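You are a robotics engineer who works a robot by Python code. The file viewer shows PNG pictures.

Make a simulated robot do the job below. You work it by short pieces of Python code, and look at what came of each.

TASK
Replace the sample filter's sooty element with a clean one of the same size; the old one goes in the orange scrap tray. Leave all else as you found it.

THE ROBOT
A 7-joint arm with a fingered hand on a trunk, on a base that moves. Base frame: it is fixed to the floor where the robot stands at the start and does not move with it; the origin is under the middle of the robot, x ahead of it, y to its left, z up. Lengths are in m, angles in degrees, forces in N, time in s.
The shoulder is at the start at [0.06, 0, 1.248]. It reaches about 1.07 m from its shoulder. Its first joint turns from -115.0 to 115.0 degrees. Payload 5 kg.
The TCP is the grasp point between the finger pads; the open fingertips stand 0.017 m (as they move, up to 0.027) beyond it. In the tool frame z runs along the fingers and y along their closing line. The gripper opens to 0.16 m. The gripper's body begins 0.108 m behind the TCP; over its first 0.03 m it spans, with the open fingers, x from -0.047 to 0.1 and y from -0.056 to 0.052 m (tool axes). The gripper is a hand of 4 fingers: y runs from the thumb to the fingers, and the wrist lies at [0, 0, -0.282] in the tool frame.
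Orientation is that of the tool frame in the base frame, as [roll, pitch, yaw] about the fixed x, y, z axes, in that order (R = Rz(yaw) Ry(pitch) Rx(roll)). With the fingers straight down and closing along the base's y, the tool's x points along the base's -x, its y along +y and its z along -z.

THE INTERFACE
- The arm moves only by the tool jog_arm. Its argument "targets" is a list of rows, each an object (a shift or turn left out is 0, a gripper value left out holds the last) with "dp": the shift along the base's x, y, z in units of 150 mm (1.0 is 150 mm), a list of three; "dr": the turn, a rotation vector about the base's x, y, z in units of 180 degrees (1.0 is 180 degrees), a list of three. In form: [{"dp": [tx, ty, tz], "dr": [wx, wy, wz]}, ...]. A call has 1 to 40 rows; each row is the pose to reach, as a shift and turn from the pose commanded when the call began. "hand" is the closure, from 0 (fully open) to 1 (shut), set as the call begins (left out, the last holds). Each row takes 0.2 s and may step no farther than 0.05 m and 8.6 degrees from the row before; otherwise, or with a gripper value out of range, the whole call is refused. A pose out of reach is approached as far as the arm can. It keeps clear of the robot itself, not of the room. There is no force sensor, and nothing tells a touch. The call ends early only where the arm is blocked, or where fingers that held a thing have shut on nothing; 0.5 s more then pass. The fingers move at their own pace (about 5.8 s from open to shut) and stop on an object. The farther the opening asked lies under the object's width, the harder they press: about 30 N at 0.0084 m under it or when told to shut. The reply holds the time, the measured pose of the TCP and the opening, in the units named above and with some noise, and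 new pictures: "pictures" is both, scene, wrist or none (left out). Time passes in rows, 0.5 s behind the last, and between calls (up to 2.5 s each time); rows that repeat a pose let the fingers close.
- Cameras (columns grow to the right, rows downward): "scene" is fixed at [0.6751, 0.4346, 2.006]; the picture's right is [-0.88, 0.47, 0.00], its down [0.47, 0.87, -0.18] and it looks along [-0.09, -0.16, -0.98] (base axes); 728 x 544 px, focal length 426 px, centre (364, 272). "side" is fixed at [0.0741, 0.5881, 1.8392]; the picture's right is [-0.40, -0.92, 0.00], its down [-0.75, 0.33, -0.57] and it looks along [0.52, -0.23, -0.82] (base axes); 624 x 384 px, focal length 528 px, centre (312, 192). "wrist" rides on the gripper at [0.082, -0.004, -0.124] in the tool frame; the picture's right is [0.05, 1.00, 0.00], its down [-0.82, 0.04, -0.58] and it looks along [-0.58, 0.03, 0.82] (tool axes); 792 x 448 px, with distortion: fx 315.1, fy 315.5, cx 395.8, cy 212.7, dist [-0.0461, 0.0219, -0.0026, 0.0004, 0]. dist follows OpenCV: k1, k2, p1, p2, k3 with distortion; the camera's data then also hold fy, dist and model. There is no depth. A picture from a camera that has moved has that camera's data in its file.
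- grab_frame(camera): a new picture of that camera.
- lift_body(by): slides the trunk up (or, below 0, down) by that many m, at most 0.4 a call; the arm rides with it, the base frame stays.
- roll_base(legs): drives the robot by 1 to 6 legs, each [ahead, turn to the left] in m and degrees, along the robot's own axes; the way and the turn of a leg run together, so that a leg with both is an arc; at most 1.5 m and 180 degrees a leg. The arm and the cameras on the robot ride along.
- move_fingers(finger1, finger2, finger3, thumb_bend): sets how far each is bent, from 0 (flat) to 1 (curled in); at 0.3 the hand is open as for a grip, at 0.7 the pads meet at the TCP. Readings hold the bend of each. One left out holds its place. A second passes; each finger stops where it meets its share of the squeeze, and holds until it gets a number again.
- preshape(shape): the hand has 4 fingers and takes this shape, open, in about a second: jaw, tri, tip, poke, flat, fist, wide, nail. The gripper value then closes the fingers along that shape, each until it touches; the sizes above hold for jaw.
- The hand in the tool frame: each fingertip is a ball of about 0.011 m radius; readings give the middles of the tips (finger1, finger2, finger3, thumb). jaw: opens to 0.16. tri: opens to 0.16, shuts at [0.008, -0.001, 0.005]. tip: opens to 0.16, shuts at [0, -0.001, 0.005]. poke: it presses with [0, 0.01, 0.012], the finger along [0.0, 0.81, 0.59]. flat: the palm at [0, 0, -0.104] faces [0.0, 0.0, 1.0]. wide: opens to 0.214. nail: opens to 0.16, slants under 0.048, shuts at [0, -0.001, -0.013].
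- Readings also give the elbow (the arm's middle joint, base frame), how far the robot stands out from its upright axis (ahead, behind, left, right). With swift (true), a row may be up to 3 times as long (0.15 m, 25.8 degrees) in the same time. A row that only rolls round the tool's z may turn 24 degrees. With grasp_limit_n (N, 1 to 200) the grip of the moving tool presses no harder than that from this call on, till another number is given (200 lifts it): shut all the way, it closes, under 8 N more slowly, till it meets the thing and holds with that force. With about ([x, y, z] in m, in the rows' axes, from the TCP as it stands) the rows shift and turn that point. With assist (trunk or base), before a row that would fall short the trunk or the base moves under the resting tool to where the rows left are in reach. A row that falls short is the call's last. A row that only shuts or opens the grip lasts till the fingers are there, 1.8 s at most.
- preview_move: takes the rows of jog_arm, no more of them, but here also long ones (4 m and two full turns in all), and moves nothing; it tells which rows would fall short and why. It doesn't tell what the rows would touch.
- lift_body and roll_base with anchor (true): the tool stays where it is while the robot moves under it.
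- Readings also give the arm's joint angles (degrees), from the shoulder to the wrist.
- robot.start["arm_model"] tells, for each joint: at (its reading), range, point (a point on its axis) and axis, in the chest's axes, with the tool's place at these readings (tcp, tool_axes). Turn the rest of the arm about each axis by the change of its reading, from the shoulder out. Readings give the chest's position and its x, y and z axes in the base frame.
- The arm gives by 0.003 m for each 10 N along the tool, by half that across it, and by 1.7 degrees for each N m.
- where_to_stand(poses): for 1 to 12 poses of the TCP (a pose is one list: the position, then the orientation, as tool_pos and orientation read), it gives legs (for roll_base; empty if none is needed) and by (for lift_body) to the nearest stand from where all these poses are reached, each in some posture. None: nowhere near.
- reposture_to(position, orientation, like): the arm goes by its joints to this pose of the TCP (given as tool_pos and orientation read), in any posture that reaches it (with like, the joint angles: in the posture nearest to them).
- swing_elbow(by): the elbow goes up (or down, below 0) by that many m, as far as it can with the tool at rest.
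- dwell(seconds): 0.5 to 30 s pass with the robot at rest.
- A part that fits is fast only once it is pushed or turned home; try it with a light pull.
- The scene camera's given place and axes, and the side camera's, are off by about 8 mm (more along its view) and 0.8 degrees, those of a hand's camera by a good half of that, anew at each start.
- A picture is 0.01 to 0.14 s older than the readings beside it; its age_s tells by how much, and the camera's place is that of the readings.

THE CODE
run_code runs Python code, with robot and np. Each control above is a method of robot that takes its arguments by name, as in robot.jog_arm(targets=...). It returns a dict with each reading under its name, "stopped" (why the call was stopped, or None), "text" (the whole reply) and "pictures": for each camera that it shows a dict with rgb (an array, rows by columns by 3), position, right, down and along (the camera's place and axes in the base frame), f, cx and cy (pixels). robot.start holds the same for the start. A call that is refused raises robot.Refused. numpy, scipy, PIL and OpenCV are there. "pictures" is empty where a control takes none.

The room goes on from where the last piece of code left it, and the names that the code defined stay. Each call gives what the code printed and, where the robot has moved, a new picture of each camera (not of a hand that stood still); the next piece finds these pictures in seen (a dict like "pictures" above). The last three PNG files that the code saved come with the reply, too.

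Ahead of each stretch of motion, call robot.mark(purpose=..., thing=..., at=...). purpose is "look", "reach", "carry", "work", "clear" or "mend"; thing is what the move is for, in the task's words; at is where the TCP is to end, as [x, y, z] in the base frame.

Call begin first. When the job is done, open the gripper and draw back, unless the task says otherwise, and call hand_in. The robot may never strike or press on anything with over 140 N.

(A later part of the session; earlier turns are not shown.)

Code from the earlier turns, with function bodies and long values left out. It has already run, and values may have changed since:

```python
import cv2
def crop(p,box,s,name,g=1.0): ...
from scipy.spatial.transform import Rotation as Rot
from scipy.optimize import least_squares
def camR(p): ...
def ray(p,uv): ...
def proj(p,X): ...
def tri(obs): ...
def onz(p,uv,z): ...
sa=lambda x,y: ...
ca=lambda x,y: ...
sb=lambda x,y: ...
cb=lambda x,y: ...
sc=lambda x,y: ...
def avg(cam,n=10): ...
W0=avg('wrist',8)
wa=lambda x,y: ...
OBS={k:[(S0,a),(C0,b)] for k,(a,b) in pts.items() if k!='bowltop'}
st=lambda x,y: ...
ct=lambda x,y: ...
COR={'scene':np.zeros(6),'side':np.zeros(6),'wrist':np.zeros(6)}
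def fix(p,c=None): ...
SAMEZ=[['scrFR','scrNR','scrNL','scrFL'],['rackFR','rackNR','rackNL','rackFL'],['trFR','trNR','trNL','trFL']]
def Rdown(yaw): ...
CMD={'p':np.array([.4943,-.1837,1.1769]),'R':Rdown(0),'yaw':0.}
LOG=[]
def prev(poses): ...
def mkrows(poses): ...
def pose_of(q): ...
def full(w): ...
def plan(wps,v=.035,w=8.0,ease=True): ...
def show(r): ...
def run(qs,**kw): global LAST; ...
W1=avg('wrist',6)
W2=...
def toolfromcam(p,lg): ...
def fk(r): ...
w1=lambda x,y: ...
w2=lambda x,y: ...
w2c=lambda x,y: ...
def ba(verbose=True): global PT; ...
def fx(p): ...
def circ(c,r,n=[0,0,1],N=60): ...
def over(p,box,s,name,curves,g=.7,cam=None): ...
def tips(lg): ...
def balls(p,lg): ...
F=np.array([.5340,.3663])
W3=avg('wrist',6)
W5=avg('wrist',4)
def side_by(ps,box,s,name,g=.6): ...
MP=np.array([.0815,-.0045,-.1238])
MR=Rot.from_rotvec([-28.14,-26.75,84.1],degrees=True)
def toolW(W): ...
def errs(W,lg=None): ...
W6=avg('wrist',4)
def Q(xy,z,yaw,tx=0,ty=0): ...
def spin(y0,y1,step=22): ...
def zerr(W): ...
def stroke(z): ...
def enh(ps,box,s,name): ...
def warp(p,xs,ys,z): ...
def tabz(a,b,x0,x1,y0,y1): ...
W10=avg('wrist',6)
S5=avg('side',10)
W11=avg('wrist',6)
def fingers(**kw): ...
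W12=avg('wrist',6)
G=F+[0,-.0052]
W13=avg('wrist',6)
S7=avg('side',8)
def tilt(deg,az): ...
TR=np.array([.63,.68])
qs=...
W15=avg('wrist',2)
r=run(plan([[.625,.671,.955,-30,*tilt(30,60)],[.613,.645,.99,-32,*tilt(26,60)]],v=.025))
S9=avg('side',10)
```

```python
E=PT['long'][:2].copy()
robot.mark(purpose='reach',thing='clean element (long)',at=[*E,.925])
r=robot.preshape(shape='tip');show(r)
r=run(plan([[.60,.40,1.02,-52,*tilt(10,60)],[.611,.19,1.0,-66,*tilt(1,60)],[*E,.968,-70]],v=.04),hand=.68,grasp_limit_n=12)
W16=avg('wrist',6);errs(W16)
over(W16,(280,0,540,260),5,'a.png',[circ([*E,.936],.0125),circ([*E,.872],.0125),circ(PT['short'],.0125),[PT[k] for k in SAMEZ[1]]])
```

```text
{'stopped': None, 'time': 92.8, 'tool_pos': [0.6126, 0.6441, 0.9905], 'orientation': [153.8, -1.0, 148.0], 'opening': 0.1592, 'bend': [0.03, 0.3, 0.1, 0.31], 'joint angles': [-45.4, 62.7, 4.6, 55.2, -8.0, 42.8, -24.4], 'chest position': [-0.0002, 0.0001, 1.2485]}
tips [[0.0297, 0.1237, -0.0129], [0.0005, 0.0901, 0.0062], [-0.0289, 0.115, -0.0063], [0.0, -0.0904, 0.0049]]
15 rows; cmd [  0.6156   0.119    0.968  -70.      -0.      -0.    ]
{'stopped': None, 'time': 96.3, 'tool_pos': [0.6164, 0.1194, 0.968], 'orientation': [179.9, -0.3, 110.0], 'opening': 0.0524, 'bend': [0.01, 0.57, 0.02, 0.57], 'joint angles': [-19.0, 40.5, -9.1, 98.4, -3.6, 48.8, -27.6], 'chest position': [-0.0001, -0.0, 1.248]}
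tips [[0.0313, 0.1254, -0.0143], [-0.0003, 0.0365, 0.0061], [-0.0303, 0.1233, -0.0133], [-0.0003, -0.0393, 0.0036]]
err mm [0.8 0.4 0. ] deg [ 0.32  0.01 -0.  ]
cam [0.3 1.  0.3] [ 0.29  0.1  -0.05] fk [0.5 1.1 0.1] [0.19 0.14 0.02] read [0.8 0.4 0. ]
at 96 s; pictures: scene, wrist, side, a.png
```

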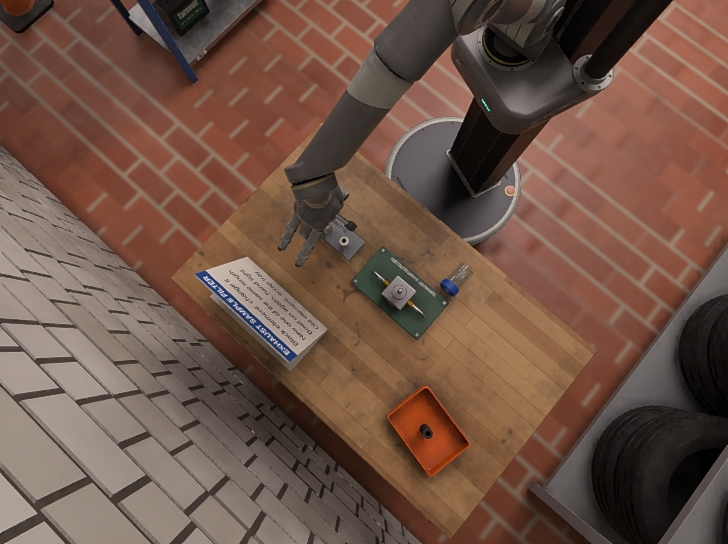

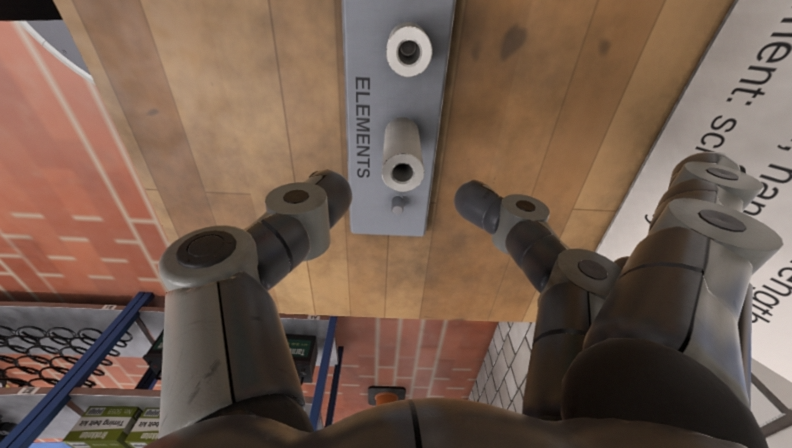

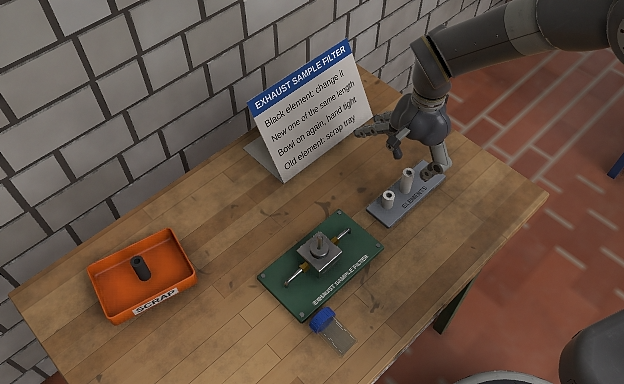

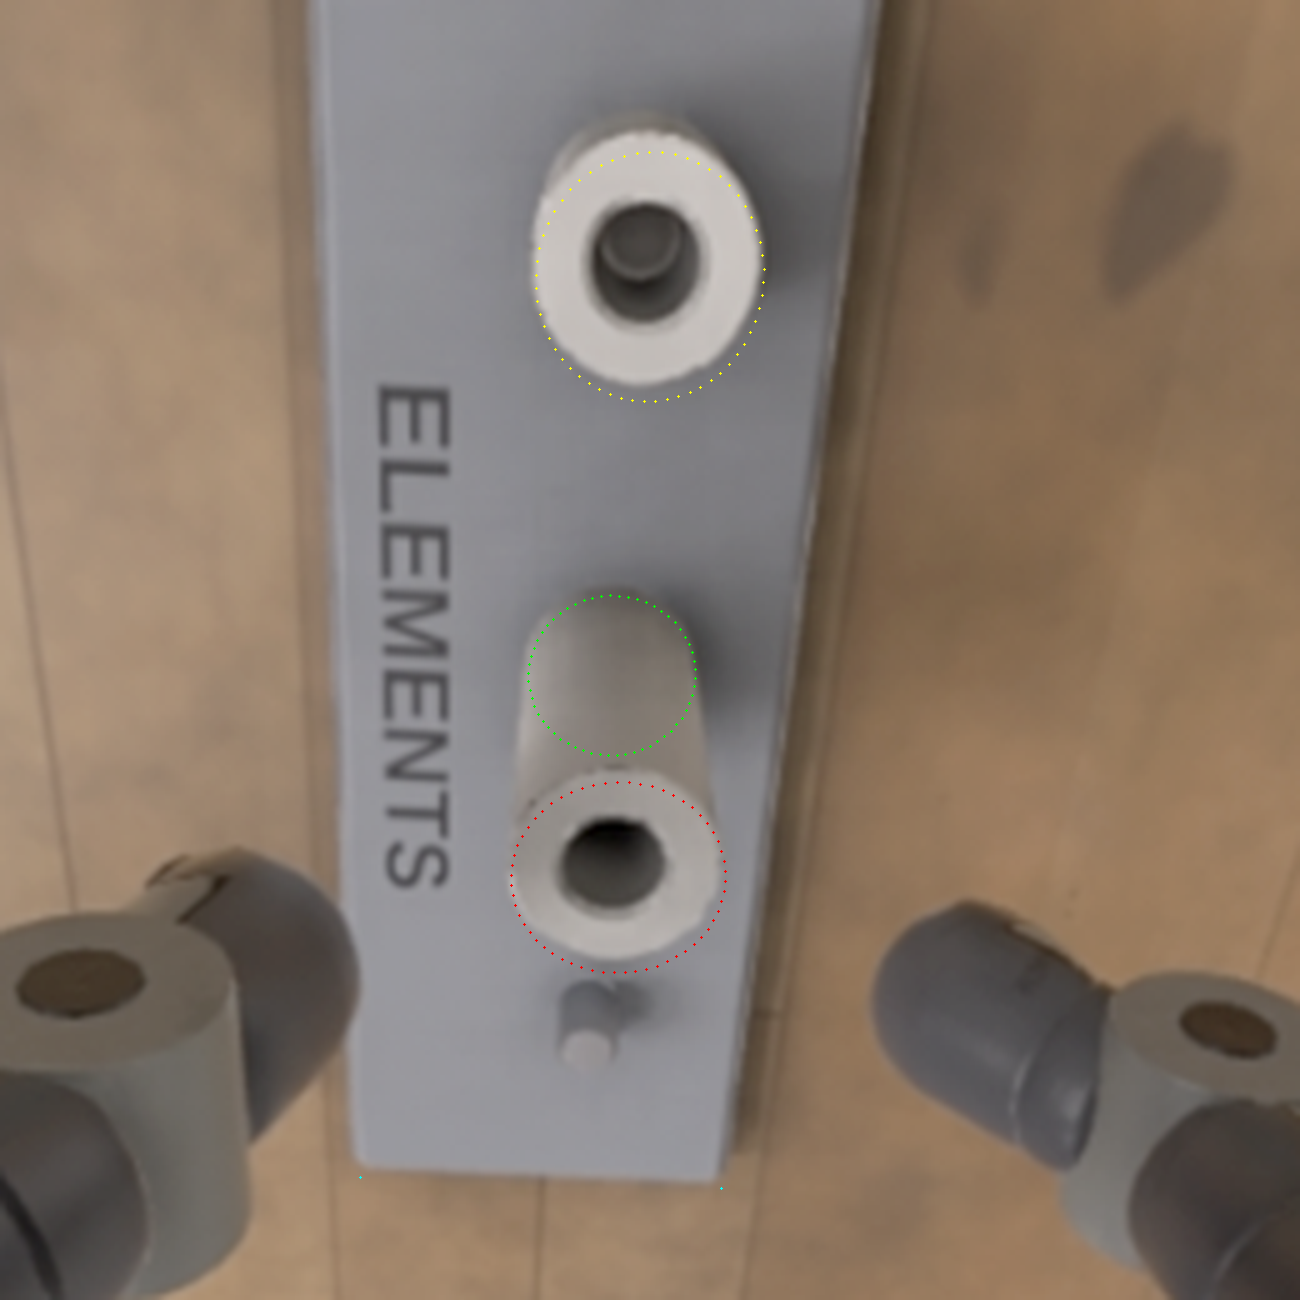

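```python
def bestpose(W,r):
    if 'raw' not in W: W['raw']={k:W[k] for k in ['position','right','down','along']}
    p1,R1=toolW(W['raw']);p2,R2=fk(r);p3=np.array(r['tool_pos']);R3=Rot.from_euler('xyz',r['orientation'],degrees=True)
    p=(p1+p2+p3)/3;R=Rot.concatenate([R1,R2,R3]).mean()
    W['tp'],W['tR']=p,R;W['position']=p+R.apply(MP);W['right'],W['down'],W['along']=(R*MR).as_matrix().T
    return W
def logat(t): return min(LOG,key=lambda l:abs(l[1]['time']-t))[1]
for W,r in [(W0,robot.start),(W1,logat(3.1)),(W2,logat(6.6)),(W3,logat(8.3)),(W5,logat(13.9)),(W6,logat(15.9)),(W10,logat(79.6)),(W11,logat(81.3)),(W13,logat(85.2)),(W16,logat(96.3))]: bestpose(W,r)
def blob(W,uv,rad=9,dark=False):
    g=W['rgb'][...,0].astype(float);u,v=int(uv[0]),int(uv[1]);a=cv2.resize(g[v-rad:v+rad+1,u-rad:u+rad+1],None,fx=8,fy=8,interpolation=cv2.INTER_CUBIC)
    c=a.shape[0]//2;inner=np.median(a[c-12:c+12,c-12:c+12]);bg=np.percentile(a,35)
    n,lab=cv2.connectedComponents((a>(inner+bg)/2).astype(np.uint8));m=lab==lab[c,c];yy,xx=np.nonzero(m)
    return (u-rad+(xx.mean()+.5)/8,v-rad+(yy.mean()+.5)/8),m.sum()/64
for W,ks in [(W3,['scrNR']),(W5,['scrNL']),(W6,['scrNR','scrNL','scrFR']),(W10,['scrNR','scrFR','scrFL']),(W11,['scrNR']),(W13,['scrNR','scrFR'])]:
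    for k in ks:
        uv0=proj(fx(W),PT[k]);uv,ar=blob(W,uv0,11);print(k,uv0,np.round(uv,1),ar)
        if np.linalg.norm(uv-uv0)<4 and ar<260: OBS[k].append((W,uv))
w16=lambda x,y:(280+x/5,y/5)
for k,uv in {'short':w16(645,262),'long':w16(613,866),'rackNR':w16(355,1168),'rackFR':w16(722,1181),'peg':w16(587,1052)}.items(): OBS[k].append((W16,uv))
OBS['old']+= [(W10,(340+510/8,60+808/8)),(W11,(320+349/4,80+546/4))]
PN=(.0005,.1)
ba()
```

```text
scrNR [586.7703  74.8501] [586.2  72.7] 135.875
scrNL [226.5426  52.0069] [225.6  51.1] 152.234375
scrNR [229.5782  36.4127] [229.4  36.6] 165.125
scrNL [584.2131  45.4244] [583.5  43.8] 174.6875
scrFR [268.006  194.5355] [268.1 194.4] 76.40625
scrNR [259.6048 100.4701] [260.7 100.8] 66.359375
scrFR [330.3986 196.7589] [330.7 196.7] 42.28125
scrFL [535.4159 102.6859] [535.5 103. ] 73.453125
scrNR [230.8969  94.1477] [231.3  93.7] 110.8125
scrNR [260.6151  78.6856] [260.3  78.2] 81.578125
scrFR [318.2968 191.1052] [317.7 190.2] 46.75
scene [ 0.0003  0.0078 -0.0133] [-0.7459 -0.0035  0.1757]
side [0.0008 0.005  0.0001] [0.428  0.1821 0.0344]
wrist [-0.0035  0.0006 -0.0091] [ 0.2404 -0.2727 -0.2951]
 pic [ 0.0379 -0.3168 -0.0582] [ 0.069   0.0241 -0.053 ]
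 pic [-0.2641 -0.1231 -0.187 ] [ 0.0205 -0.0405 -0.013 ]
 pic [-0.0582 -0.0615 -0.0118] [ 0.0151 -0.0399  0.0836]
 pic [-0.3858 -0.0956 -0.2149] [ 0.04   -0.0291 -0.0186]
 pic [ 0.1307  0.1486 -0.0063] [-0.033   0.0301 -0.0082]
 pic [-0.024   0.0772  0.2573] [-0.0477 -0.0185 -0.0443]
 pic [-0.0083  0.0318  0.0196] [-0.0057 -0.0028  0.0022]
 pic [-0.0344  0.1878 -0.16  ] [-0.0051 -0.0263 -0.0026]
 pic [ 0.247  -0.1297  0.0666] [0.0126 0.0381 0.0268]
 pic [0.256  0.2992 0.2318] [-0.0387  0.0367  0.0015]
scrFR [0.6175 0.2809 0.8767] +- [0.4 0.4 2. ] [(0.1, -0.1), (0.3, 0.1), (-0.3, 0.1), (-0.1, -0.2), (-0.2, -0.2), (0.1, 0.0), (0.1, 0.2)]
scrNR [0.5114 0.242  0.8767] +- [0.3 0.3 1.9] [(0.1, 0.1), (-0.1, 0.2), (0.0, 0.1), (0.4, 0.1), (-0.3, 0.0), (-0.0, 0.0), (0.1, -0.0), (-0.1, -0.1), (-0.1, -0.0), (-0.0, -0.1)]
scrNL [0.436  0.4468 0.8766] +- [0.5 0.5 2. ] [(-0.0, 0.0), (0.1, -0.2), (0.2, 0.2), (0.1, -0.1), (0.1, 0.1)]
scrFL [0.5426 0.4855 0.8766] +- [0.5 0.5 2. ] [(0.2, -0.3), (0.2, 0.2), (0.1, -0.1), (0.1, -0.1)]
long [0.6157 0.1193 0.9368] +- [0.6 0.9 2.3] [(0.0, 0.2), (0.1, 0.2), (-0.0, 0.2), (0.0, 0.1)]
short [0.5951 0.1757 0.9108] +- [0.4 0.5 2.1] [(-0.1, 0.0), (0.2, 0.2), (-0.1, 0.1), (0.0, 0.1)]
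peg [0.6365 0.0628 0.8866] +- [0.8 0.8 2.2] [(0.3, -0.4), (0.2, -0.1), (-0.2, 0.3), (-0.0, -0.4)]
rackFR [0.6748 0.0365 0.8721] +- [0.6 0.6 1.9] [(-0.2, -0.0), (0.0, -0.2), (0.2, 0.0), (0.4, 0.3), (-0.2, -0.0)]
rackNR [0.6115 0.0126 0.8723] +- [0.6 0.6 1.9] [(0.0, 0.0), (-0.1, 0.2), (0.0, -0.5), (-0.2, 0.1), (0.3, 0.1)]
rackNL [0.5441 0.1977 0.8723] +- [0.4 0.4 1.9] [(0.3, -0.1), (-0.3, -0.2), (-0.1, -0.1), (-0.0, -0.5), (-0.1, -0.1)]
rackFL [0.6066 0.2207 0.8722] +- [0.6 0.5 1.9] [(-0.4, -0.4), (-0.4, -0.3), (-0.6, -0.2)]
blkNL [0.4917 0.3858 0.9049] +- [0.7 0.6 2.5] [(-0.0, 0.0), (-0.0, -0.0)]
blkNR [0.5142 0.3245 0.9053] +- [1.  0.9 3.2] [(-0.1, 0.1), (-0.3, 0.1), (0.1, 0.1)]
blkFL [0.5534 0.4083 0.906 ] +- [0.9 1.  3.2] [(0.3, -0.0), (0.6, -0.5), (-0.4, -0.3)]
old [0.534  0.3663 0.9837] +- [0.3 0.3 1.8] [(-0.2, 0.3), (0.1, 0.2), (0.1, 0.0), (-0.2, 0.0), (0.1, 0.1)]
tabNR [ 0.4818 -0.1825  0.859 ] +- [2.4 5.5 6.6] [(0.3, -0.2), (0.5, 0.0), (0.6, -0.2)]
signTR [0.9462 0.1111 1.0462] +- [2.2 1.8 3.7] [(0.2, -0.0), (0.0, 0.2)]
signTL [0.8433 0.3953 1.0489] +- [1.4 1.2 2.4] [(0.5, 1.3), (-1.7, 0.3), (0.5, 0.2)]
trFR [0.711  0.6285 0.8999] +- [1.1 1.  2.7] [(-0.1, 0.1), (-0.2, -0.1)]
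trNR [0.59   0.61   0.8998] +- [1.  0.9 2.7] [(-0.2, -0.2), (0.2, -0.3)]
trNL [0.5648 0.7809 0.9   ] +- [1.1 1.3 2.7] [(0.1, 0.2), (-0.2, 0.1)]
trFL [0.6848 0.7994 0.8999] +- [1.2 1.4 2.7] [(-0.0, -0.1), (0.1, -0.0)]
plate centre [0.5269 0.3638 0.8767]
at 96 s; pictures: none, as the robot has not moved
```

```python
E=PT['long'][:2].copy()
def look(n=6):
    W=avg('wrist',n);errs(W);return bestpose(W,LOG[-1][1])
r=run(plan([[*E,.924,-70]],v=.016),hand=.75)
W17=look()
r=run([CMD['q']],hand=1.0,grasp_limit_n=12)
W18=look()
side_by([W17,W18],(320,80,500,280),4,'a.png',.7)
```

```text
4 rows; cmd [  0.6157   0.1193   0.924  -70.       0.       0.    ]
{'stopped': None, 'time': 97.5, 'tool_pos': [0.6153, 0.1191, 0.9235], 'orientation': [-180.0, -0.2, 110.0], 'opening': 0.0382, 'bend': [0.0, 0.6, 0.02, 0.6], 'joint angles': [-18.3, 44.9, -8.2, 98.4, -1.6, 43.5, -26.5], 'chest position': [-0.0001, -0.0001, 1.248]}
tips [[0.0313, 0.1254, -0.0143], [0.0001, 0.0301, 0.0059], [-0.0303, 0.1233, -0.0133], [0.0, -0.0319, 0.0033]]
err mm [-0.4 -0.2 -0.5] deg [0.19 0.07 0.  ]
cam [ 0.6  0.3 -0.9] [ 0.1   0.1  -0.03] fk [-0.8 -0.6 -0.1] [ 0.07  0.07 -0.03] read [-0.4 -0.2 -0.5]
1 rows; cmd [  0.6157   0.1193   0.924  -70.       0.       0.    ]
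{'stopped': None, 'time': 99.0, 'tool_pos': [0.6152, 0.1192, 0.9238], 'orientation': [179.9, -0.2, 110.0], 'opening': 0.0219, 'bend': [0.12, 0.65, 0.12, 0.64], 'joint angles': [-18.3, 44.9, -8.2, 98.4, -1.6, 43.5, -26.5], 'chest position': [-0.0002, -0.0001, 1.248]}
tips [[0.03, 0.1133, -0.0061], [0.0002, 0.0202, 0.006], [-0.0296, 0.113, -0.0051], [0.0001, -0.0224, 0.0036]]
err mm [-0.5 -0.1 -0.2] deg [ 0.22 -0.03 -0.  ]
cam [ 0.5  0.5 -0.6] [ 0.11  0.06 -0.02] fk [-0.8 -0.6 -0. ] [ 0.07  0.06 -0.03] read [-0.5 -0.1 -0.2]
at 99 s; pictures: scene, wrist, side, a.png
```

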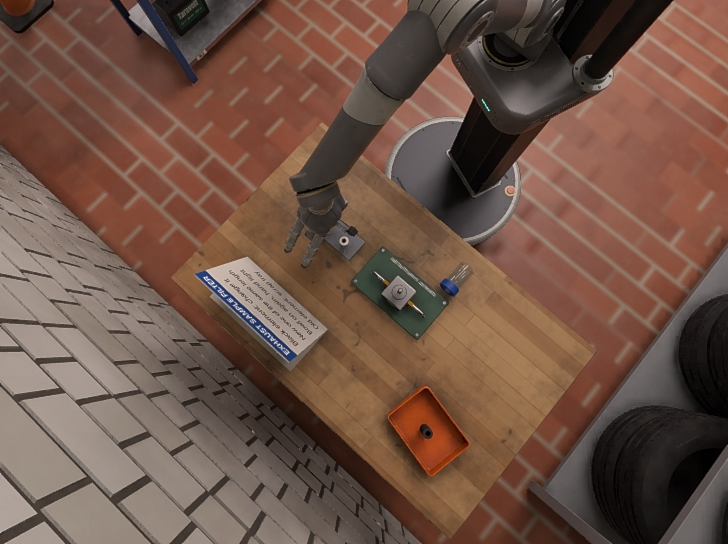

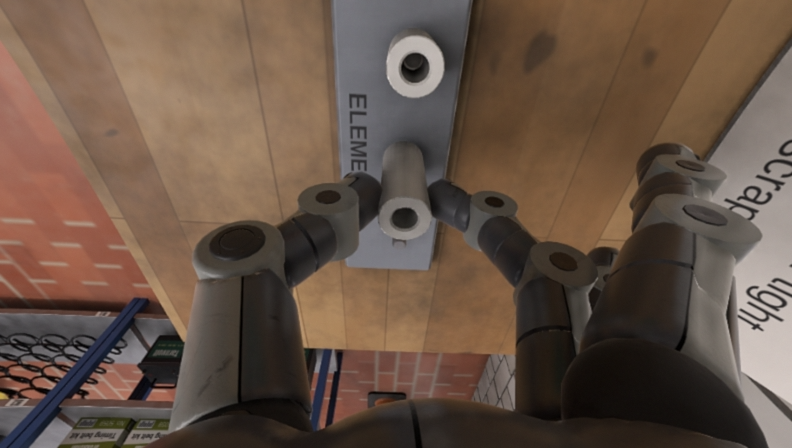

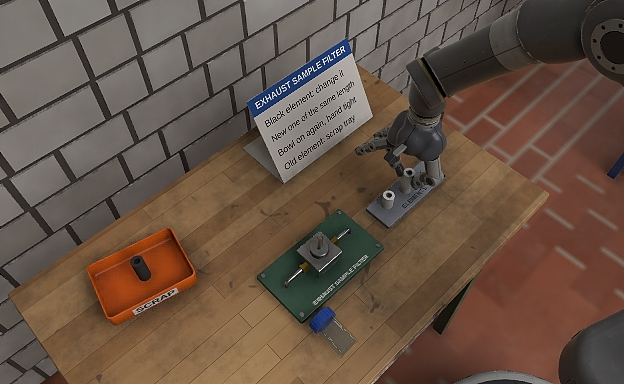

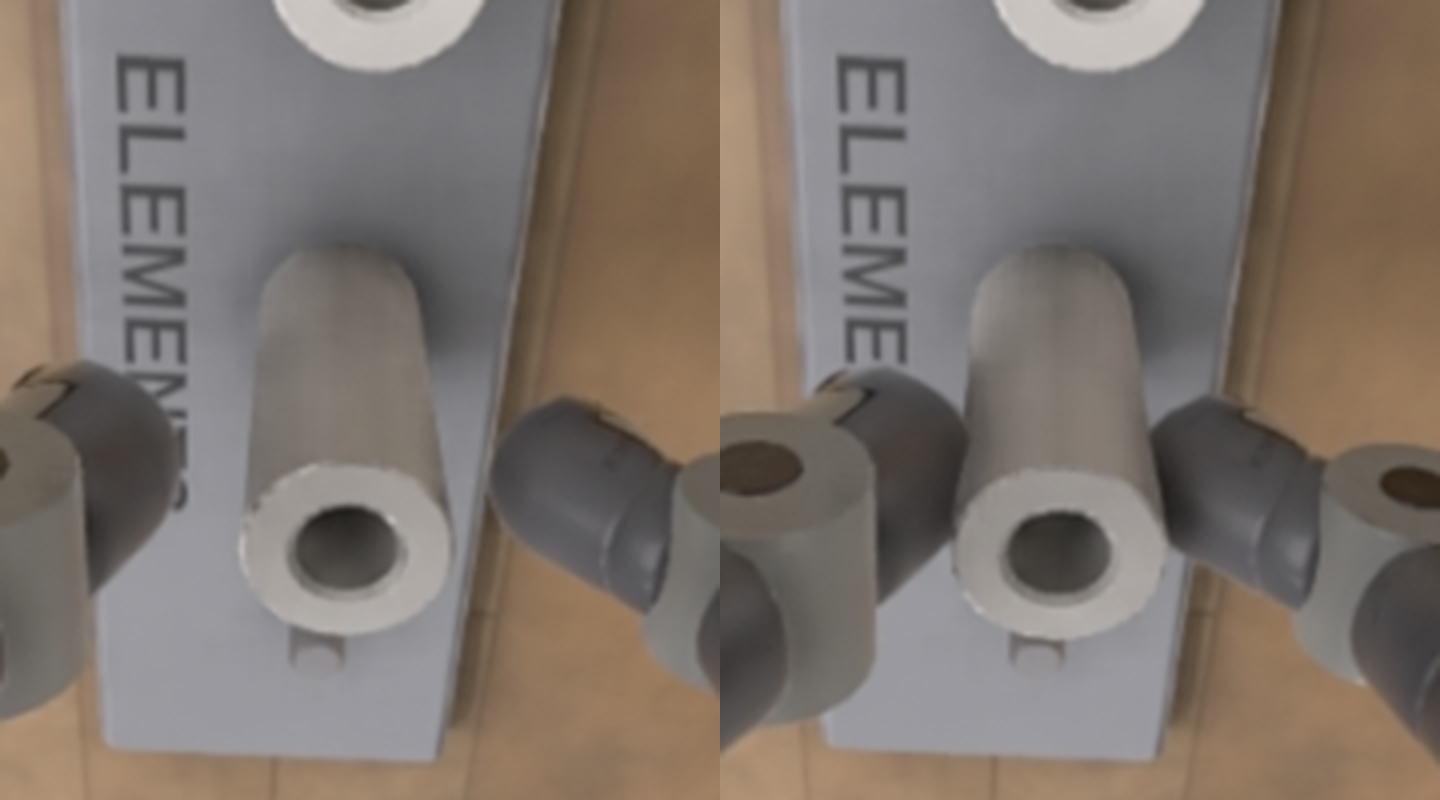

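```python
robot.mark(purpose='carry',thing='clean element (long)',at=[*F,.972])
r=run([Q(E,.928,-70),Q(E,.937,-70)]+plan([[*E,.96,-70],[.608,.14,1.0,-66],[.56,.29,1.04,-38],[F[0]+.002,F[1]-.006,1.034,-26],[*F,1.022,-25]],v=.028)[1:])
W19=look();S10=avg('side',10)
side_by([W18,W19],(320,60,500,280),4,'a.png',.7);crop(S10,(275,185,365,290),9,'b.png',.7)
```

```text
14 rows; cmd [  0.534    0.3663   1.022  -25.       0.       0.    ]
{'stopped': None, 'time': 102.4, 'tool_pos': [0.5345, 0.3666, 1.0218], 'orientation': [179.9, 0.0, 154.9], 'opening': 0.022, 'bend': [0.27, 0.65, 0.28, 0.64], 'joint angles': [-36.5, 38.7, 1.6, 91.2, -16.9, 58.5, -41.9], 'chest position': [-0.0008, 0.0004, 1.2487]}
tips [[0.0301, 0.0949, 0.0042], [0.0002, 0.0202, 0.006], [-0.0299, 0.0937, 0.0034], [0.0001, -0.0224, 0.0036]]
err mm [ 0.5  0.3 -0.2] deg [ 0.09 -0.04 -0.1 ]
cam [ 0.7  1.  -1.2] [ 0.04 -0.01 -0.06] fk [0.  0.7 0.6] [ 0.07 -0.02 -0.19] read [ 0.5  0.3 -0.2]
at 102 s; pictures: scene, wrist, side, a.png, b.png
```

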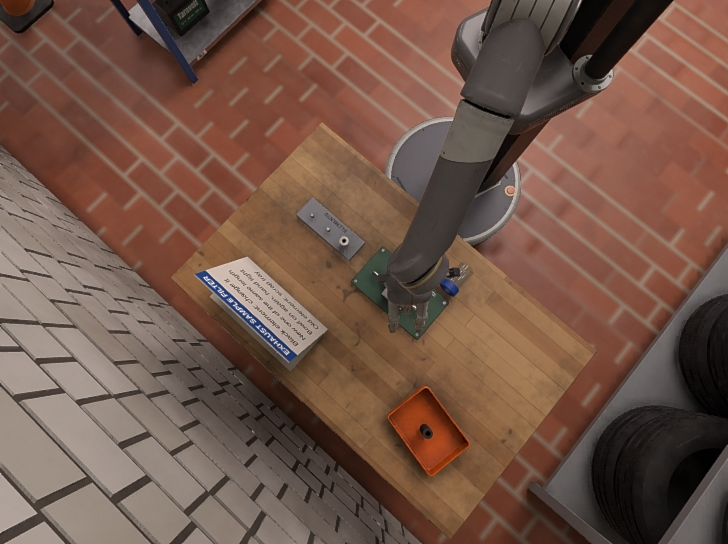

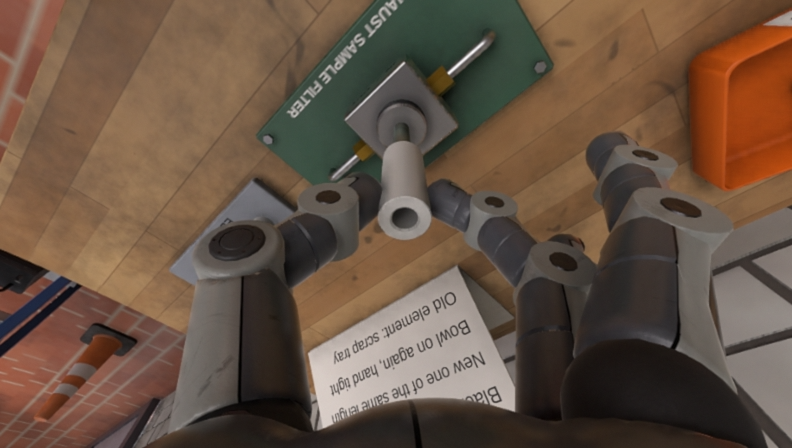

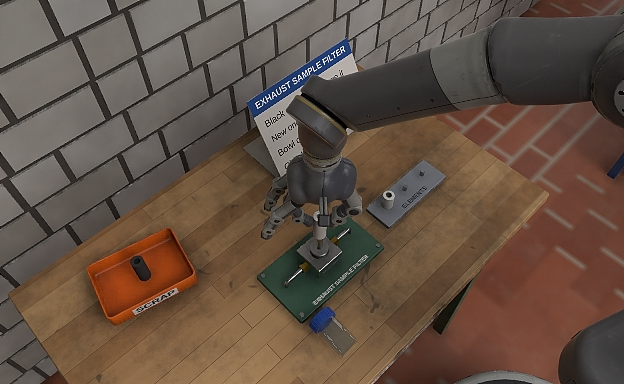

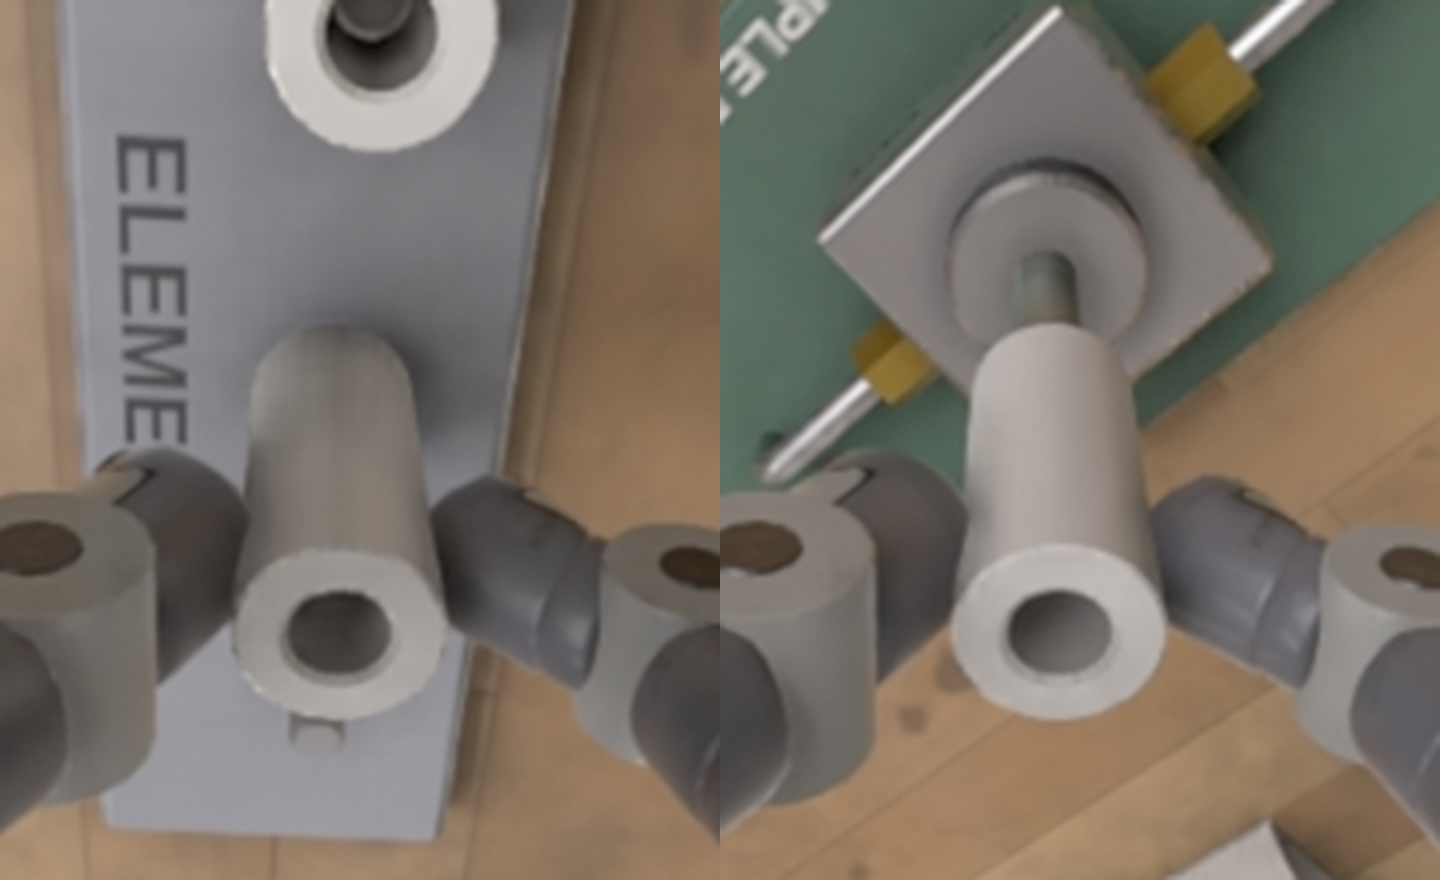

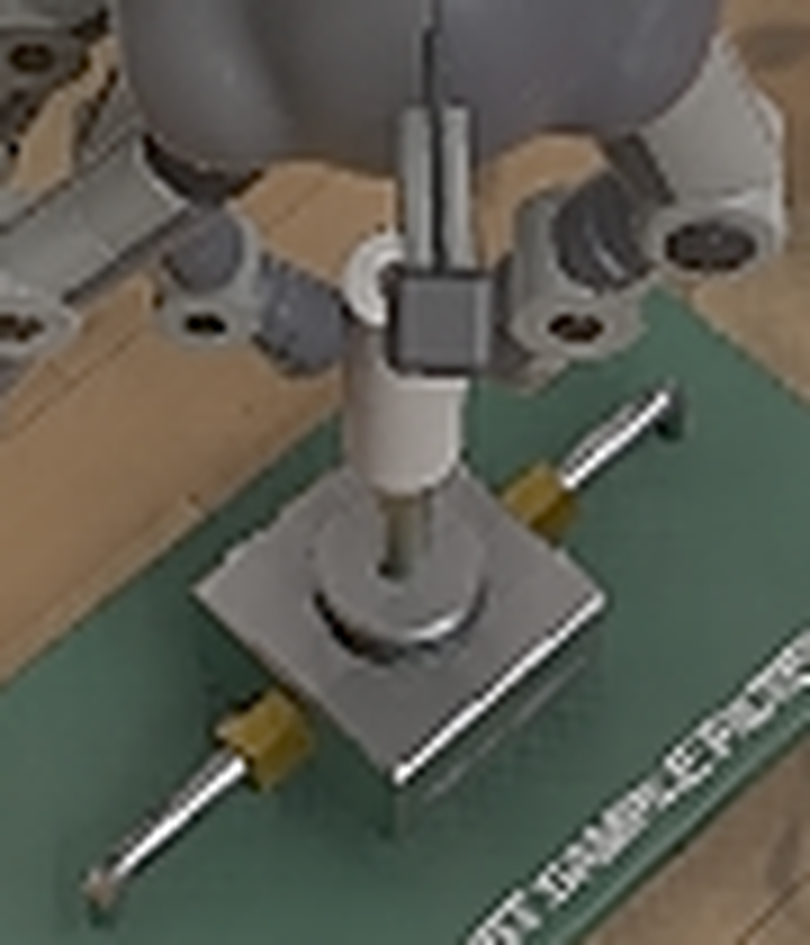

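```python
from scipy.ndimage import map_coordinates
from scipy.optimize import minimize
def relocate(W,ks):
    ob=[]
    for k in ks:
        uv0=proj(fix(W),PT[k]);uv,ar=blob(W,uv0,11)
        if np.linalg.norm(uv-uv0)<4 and ar<260: ob.append((PT[k],np.array(uv)))
        print(k,np.round(uv-uv0,2),ar)
    pr=np.r_[[.0005]*3,[np.radians(.1)]*3]
    s=least_squares(lambda e:np.r_[e/pr,np.concatenate([(proj(fix(W,COR['wrist']+e),X)-uv)/.3 for X,uv in ob])],np.zeros(6),x_scale=.001)
    W['e']=s.x;print('e',s.x[:3]*1000,np.degrees(s.x[3:]))
relocate(W19,['scrNR','scrFL'])
def edgefit(W,model,x0,prior,span=3,iters=4):
    cam=fx(W);img=W['rgb'].astype(float);x=np.array(x0,float)
    for it in range(iters):
        P3,T3=model(x,cam);uv=proj(cam,P3);t=proj(cam,P3+1e-4*T3)-uv;t/=np.linalg.norm(t,axis=1)[:,None];n=np.c_[-t[:,1],t[:,0]]
        s=np.arange(-span,span+.01,.25);S=uv[:,None]+s[None,:,None]*n[:,None]
        pr=np.stack([map_coordinates(img[...,c],[S[...,1]-.5,S[...,0]-.5],order=3) for c in range(3)],-1)
        g=np.linalg.norm(np.gradient(pr,axis=1),axis=2);tg=uv+s[g.argmax(1)][:,None]*n
        res=least_squares(lambda y:np.r_[((proj(cam,model(y,cam)[0])-tg)*n).sum(1)/.6,(y-x0)/prior],x,loss='soft_l1',x_scale=prior)
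        x=res.x
    print('rms',np.median(np.abs(res.fun[:len(tg)]))*.6)
    return x
def elmodel(x,cam):
    top=x[:3];ax=np.array([x[3],x[4],-1]);ax/=np.linalg.norm(ax);R=x[5];L=.0645
    a=cam['position']-top;a-=ax*(a@ax);D=np.linalg.norm(a);a/=D;b=np.cross(ax,a);P=[];T=[]
    for t in np.linspace(0,2*np.pi,36,endpoint=False): P.append(top+R*(np.cos(t)*a+np.sin(t)*b));T.append(-np.sin(t)*a+np.cos(t)*b)
    for t in np.linspace(-1.3,1.3,20): P.append(top+L*ax+R*(np.cos(t)*a+np.sin(t)*b));T.append(-np.sin(t)*a+np.cos(t)*b)
    t0=np.arccos(R/D)
    for t in (t0,-t0):
        for l in np.linspace(.03,.06,8): P.append(top+l*ax+R*(np.cos(t)*a+np.sin(t)*b));T.append(ax)
    return np.array(P),np.array(T)
pr=np.array([.003,.003,.0005,.05,.05,.0003])
x11=edgefit(W11,elmodel,np.r_[F,.9837,0,0,.0125],pr);print('old',x11,x11[:2]+.0645*x11[3:5])
x17=edgefit(W17,elmodel,np.r_[E,.9368,0,0,.0125],pr);print('new on rack',x17,x17[:2]+.0645*x17[3:5])
x19=edgefit(W19,elmodel,np.r_[F-[0,.0005],1.035,0,0,.0125],pr);print('new',x19,'bottom',x19[:2]+.0645*x19[3:5])
over(W19,(350,85,460,250),7,'a.png',[elmodel(x19,fx(W19))[0],circ([*F,.9195],.02),circ([*F,.9195],.0058,N=20),circ([*F,.957],.0058,N=20)])
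```

```text
scrNR [-0.53 -0.2 ] 57.765625
scrFL [-0.04 -0.39] 93.28125
e [0.1    0.0304 0.2962] [-0.0236  0.0239  0.0111]
rms 0.02617572547399315
old [0.5344 0.3663 0.9836 0.0124 0.0002 0.0125] [0.5352 0.3664]
rms 0.24101254400223823
new on rack [ 0.6158  0.1193  0.9366  0.0074 -0.0017  0.0123] [0.6163 0.1192]
rms 0.24517469315047621
new [ 0.5346  0.3666  1.0349  0.0109 -0.0047  0.0125] bottom [0.5353 0.3663]
at 102 s; pictures: a.png
```

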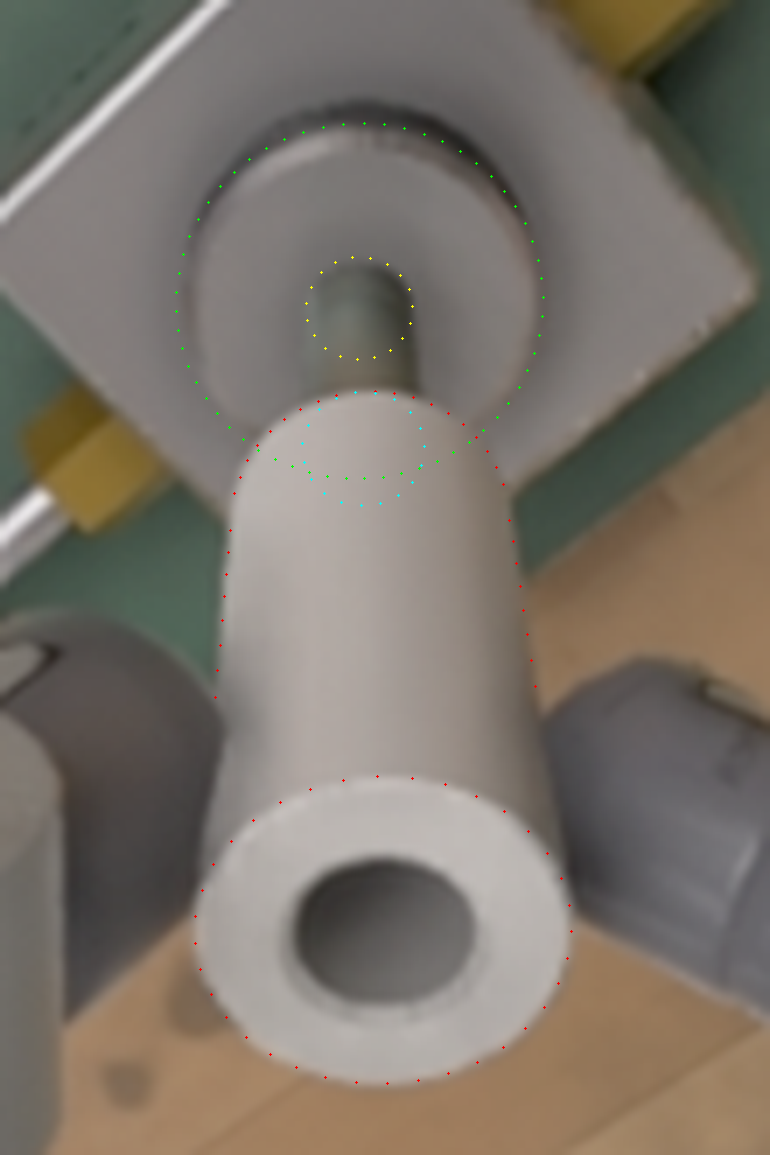

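```python
G=F+[-.0003,-.0003]
r=run([Q(G,z,-25) for z in (1.017,1.012,1.009,1.006,1.003,1.0)])
W20=look();relocate(W20,['scrNR','scrFL'])
x20=edgefit(W20,elmodel,np.r_[F,W20['tp'][2]+.0131,0,0,.0125],pr);print('new',x20,'bottom',x20[:2]+.0645*x20[3:5])
side_by([W19,W20],(320,60,500,280),4,'a.png',.7)
```

```text
6 rows; cmd [  0.5337   0.366    1.     -25.       0.       0.    ]
{'stopped': None, 'time': 103.9, 'tool_pos': [0.5331, 0.3676, 1.0006], 'orientation': [179.9, 0.0, 154.8], 'opening': 0.022, 'bend': [0.27, 0.65, 0.28, 0.64], 'joint angles': [-36.4, 40.4, 1.8, 91.8, -16.3, 55.7, -40.9], 'chest position': [-0.0006, 0.0009, 1.2487]}
tips [[0.0301, 0.0949, 0.0042], [0.0002, 0.0202, 0.006], [-0.0299, 0.0937, 0.0034], [0.0001, -0.0224, 0.0036]]
err mm [-0.6  1.6  0.6] deg [ 0.09 -0.04 -0.2 ]
cam [ 0.8  1.1 -0.1] [ 0.12 -0.04 -0.15] fk [-0.5  1.4  1.2] [ 0.09 -0.04 -0.12] read [-0.6  1.6  0.6]
scrNR [-0.27 -0.9 ] 66.125
scrFL [ 1.53 -1.46] 104.578125
e [-0.2086  0.1868  0.9549] [-0.0875 -0.0382 -0.0109]
rms 0.24371273479643488
new [ 0.5342  0.3662  1.0135  0.0073 -0.0035  0.0125] bottom [0.5347 0.366 ]
at 104 s; pictures: scene, wrist, side, a.png
```

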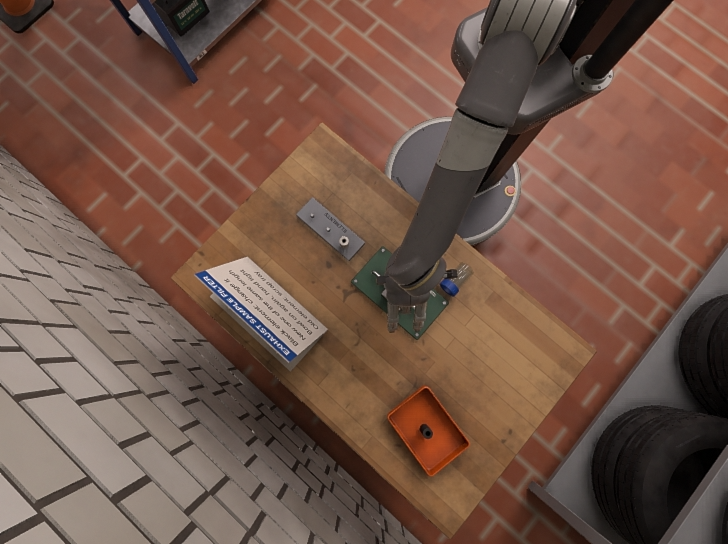

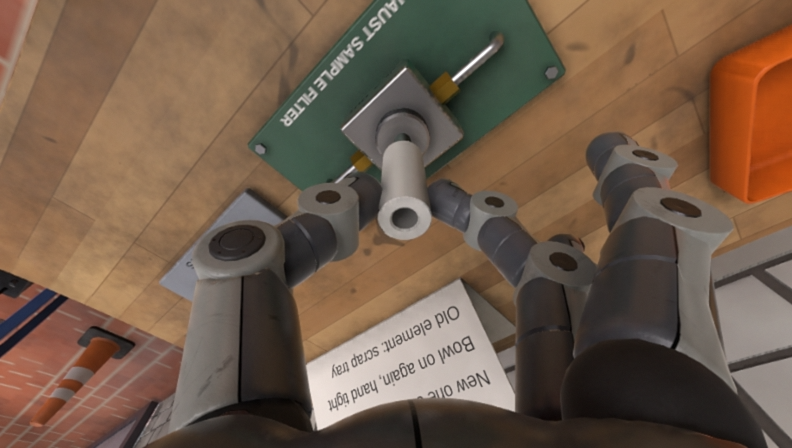

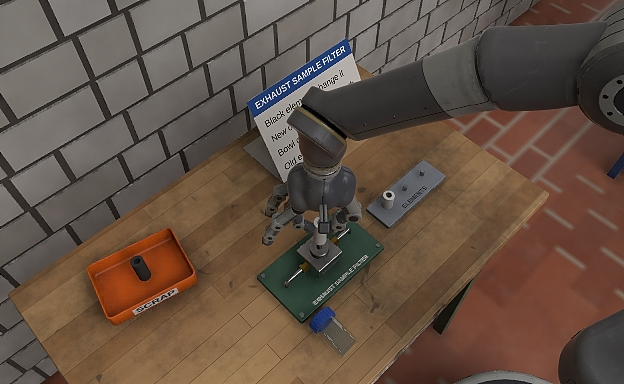

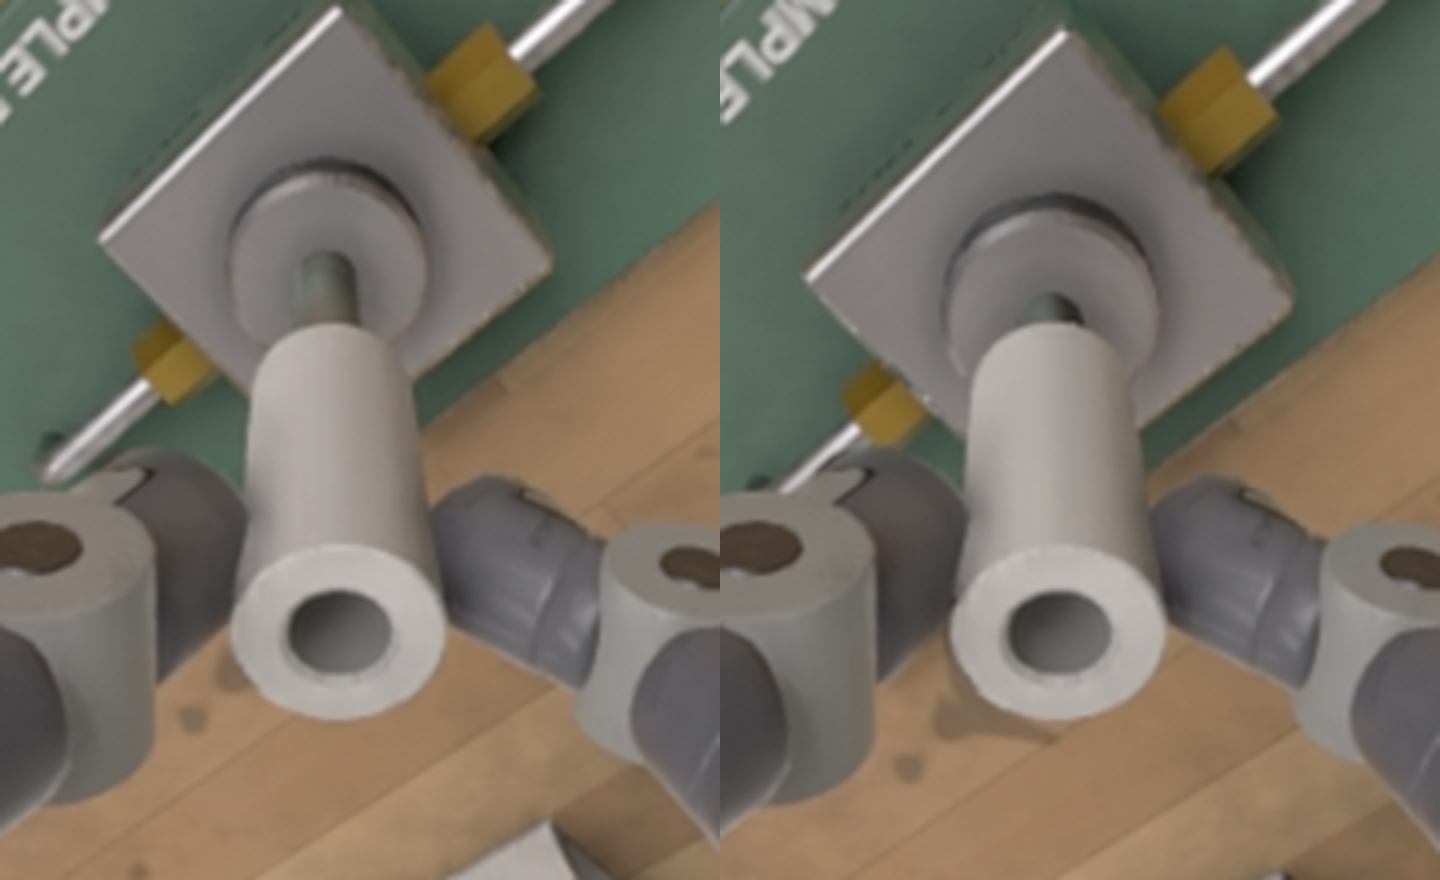

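```python
robot.mark(purpose='work',thing='clean element (long)',at=[*G,.9706])
r=run([Q(G,z,-25) for z in (.994,.987,.980,.975,.972,.969,.967)],grasp_limit_n=20)
W21=look();relocate(W21,['scrNR','scrFL'])
x21=edgefit(W21,elmodel,np.r_[F,W21['tp'][2]+.0135,0,0,.0125],pr);print('new',x21,'bottom',x21[:2]+.0645*x21[3:5])
S11=avg('side',8)
side_by([W11,W21],(320,60,500,280),4,'a.png',.7);side_by([S5,S11],(295,215,345,280),12,'b.png',.7)
```

```text
7 rows; cmd [  0.5337   0.366    0.967  -25.       0.       0.    ]
{'stopped': None, 'time': 105.4, 'tool_pos': [0.5341, 0.3667, 0.9693], 'orientation': [179.7, 0.1, 154.8], 'opening': 0.0215, 'bend': [0.27, 0.66, 0.27, 0.65], 'joint angles': [-36.3, 43.1, 1.9, 92.2, -15.5, 51.7, -39.4], 'chest position': [-0.0012, 0.0003, 1.2489]}
tips [[0.0301, 0.0949, 0.0042], [0.0002, 0.0202, 0.006], [-0.0293, 0.0951, 0.0043], [0.0001, -0.0219, 0.003]]
err mm [0.4 0.7 2.3] deg [ 0.23 -0.22 -0.2 ]
cam [0.8 1.5 2.2] [ 0.19 -0.28 -0.17] fk [-0.2  0.7  4.6] [ 0.22 -0.33 -0.19] read [0.4 0.7 2.3]
scrNR [1.25 0.42] 77.59375
scrFL [1.08 0.51] 137.921875
e [-0.4093 -0.1684 -0.1485] [ 0.0302 -0.0827 -0.0173]
rms 0.24274589634515664
new [ 0.5343  0.3661  0.9835  0.0083 -0.0055  0.0125] bottom [0.5349 0.3658]
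at 105 s; pictures: scene, wrist, side, a.png, b.png
```

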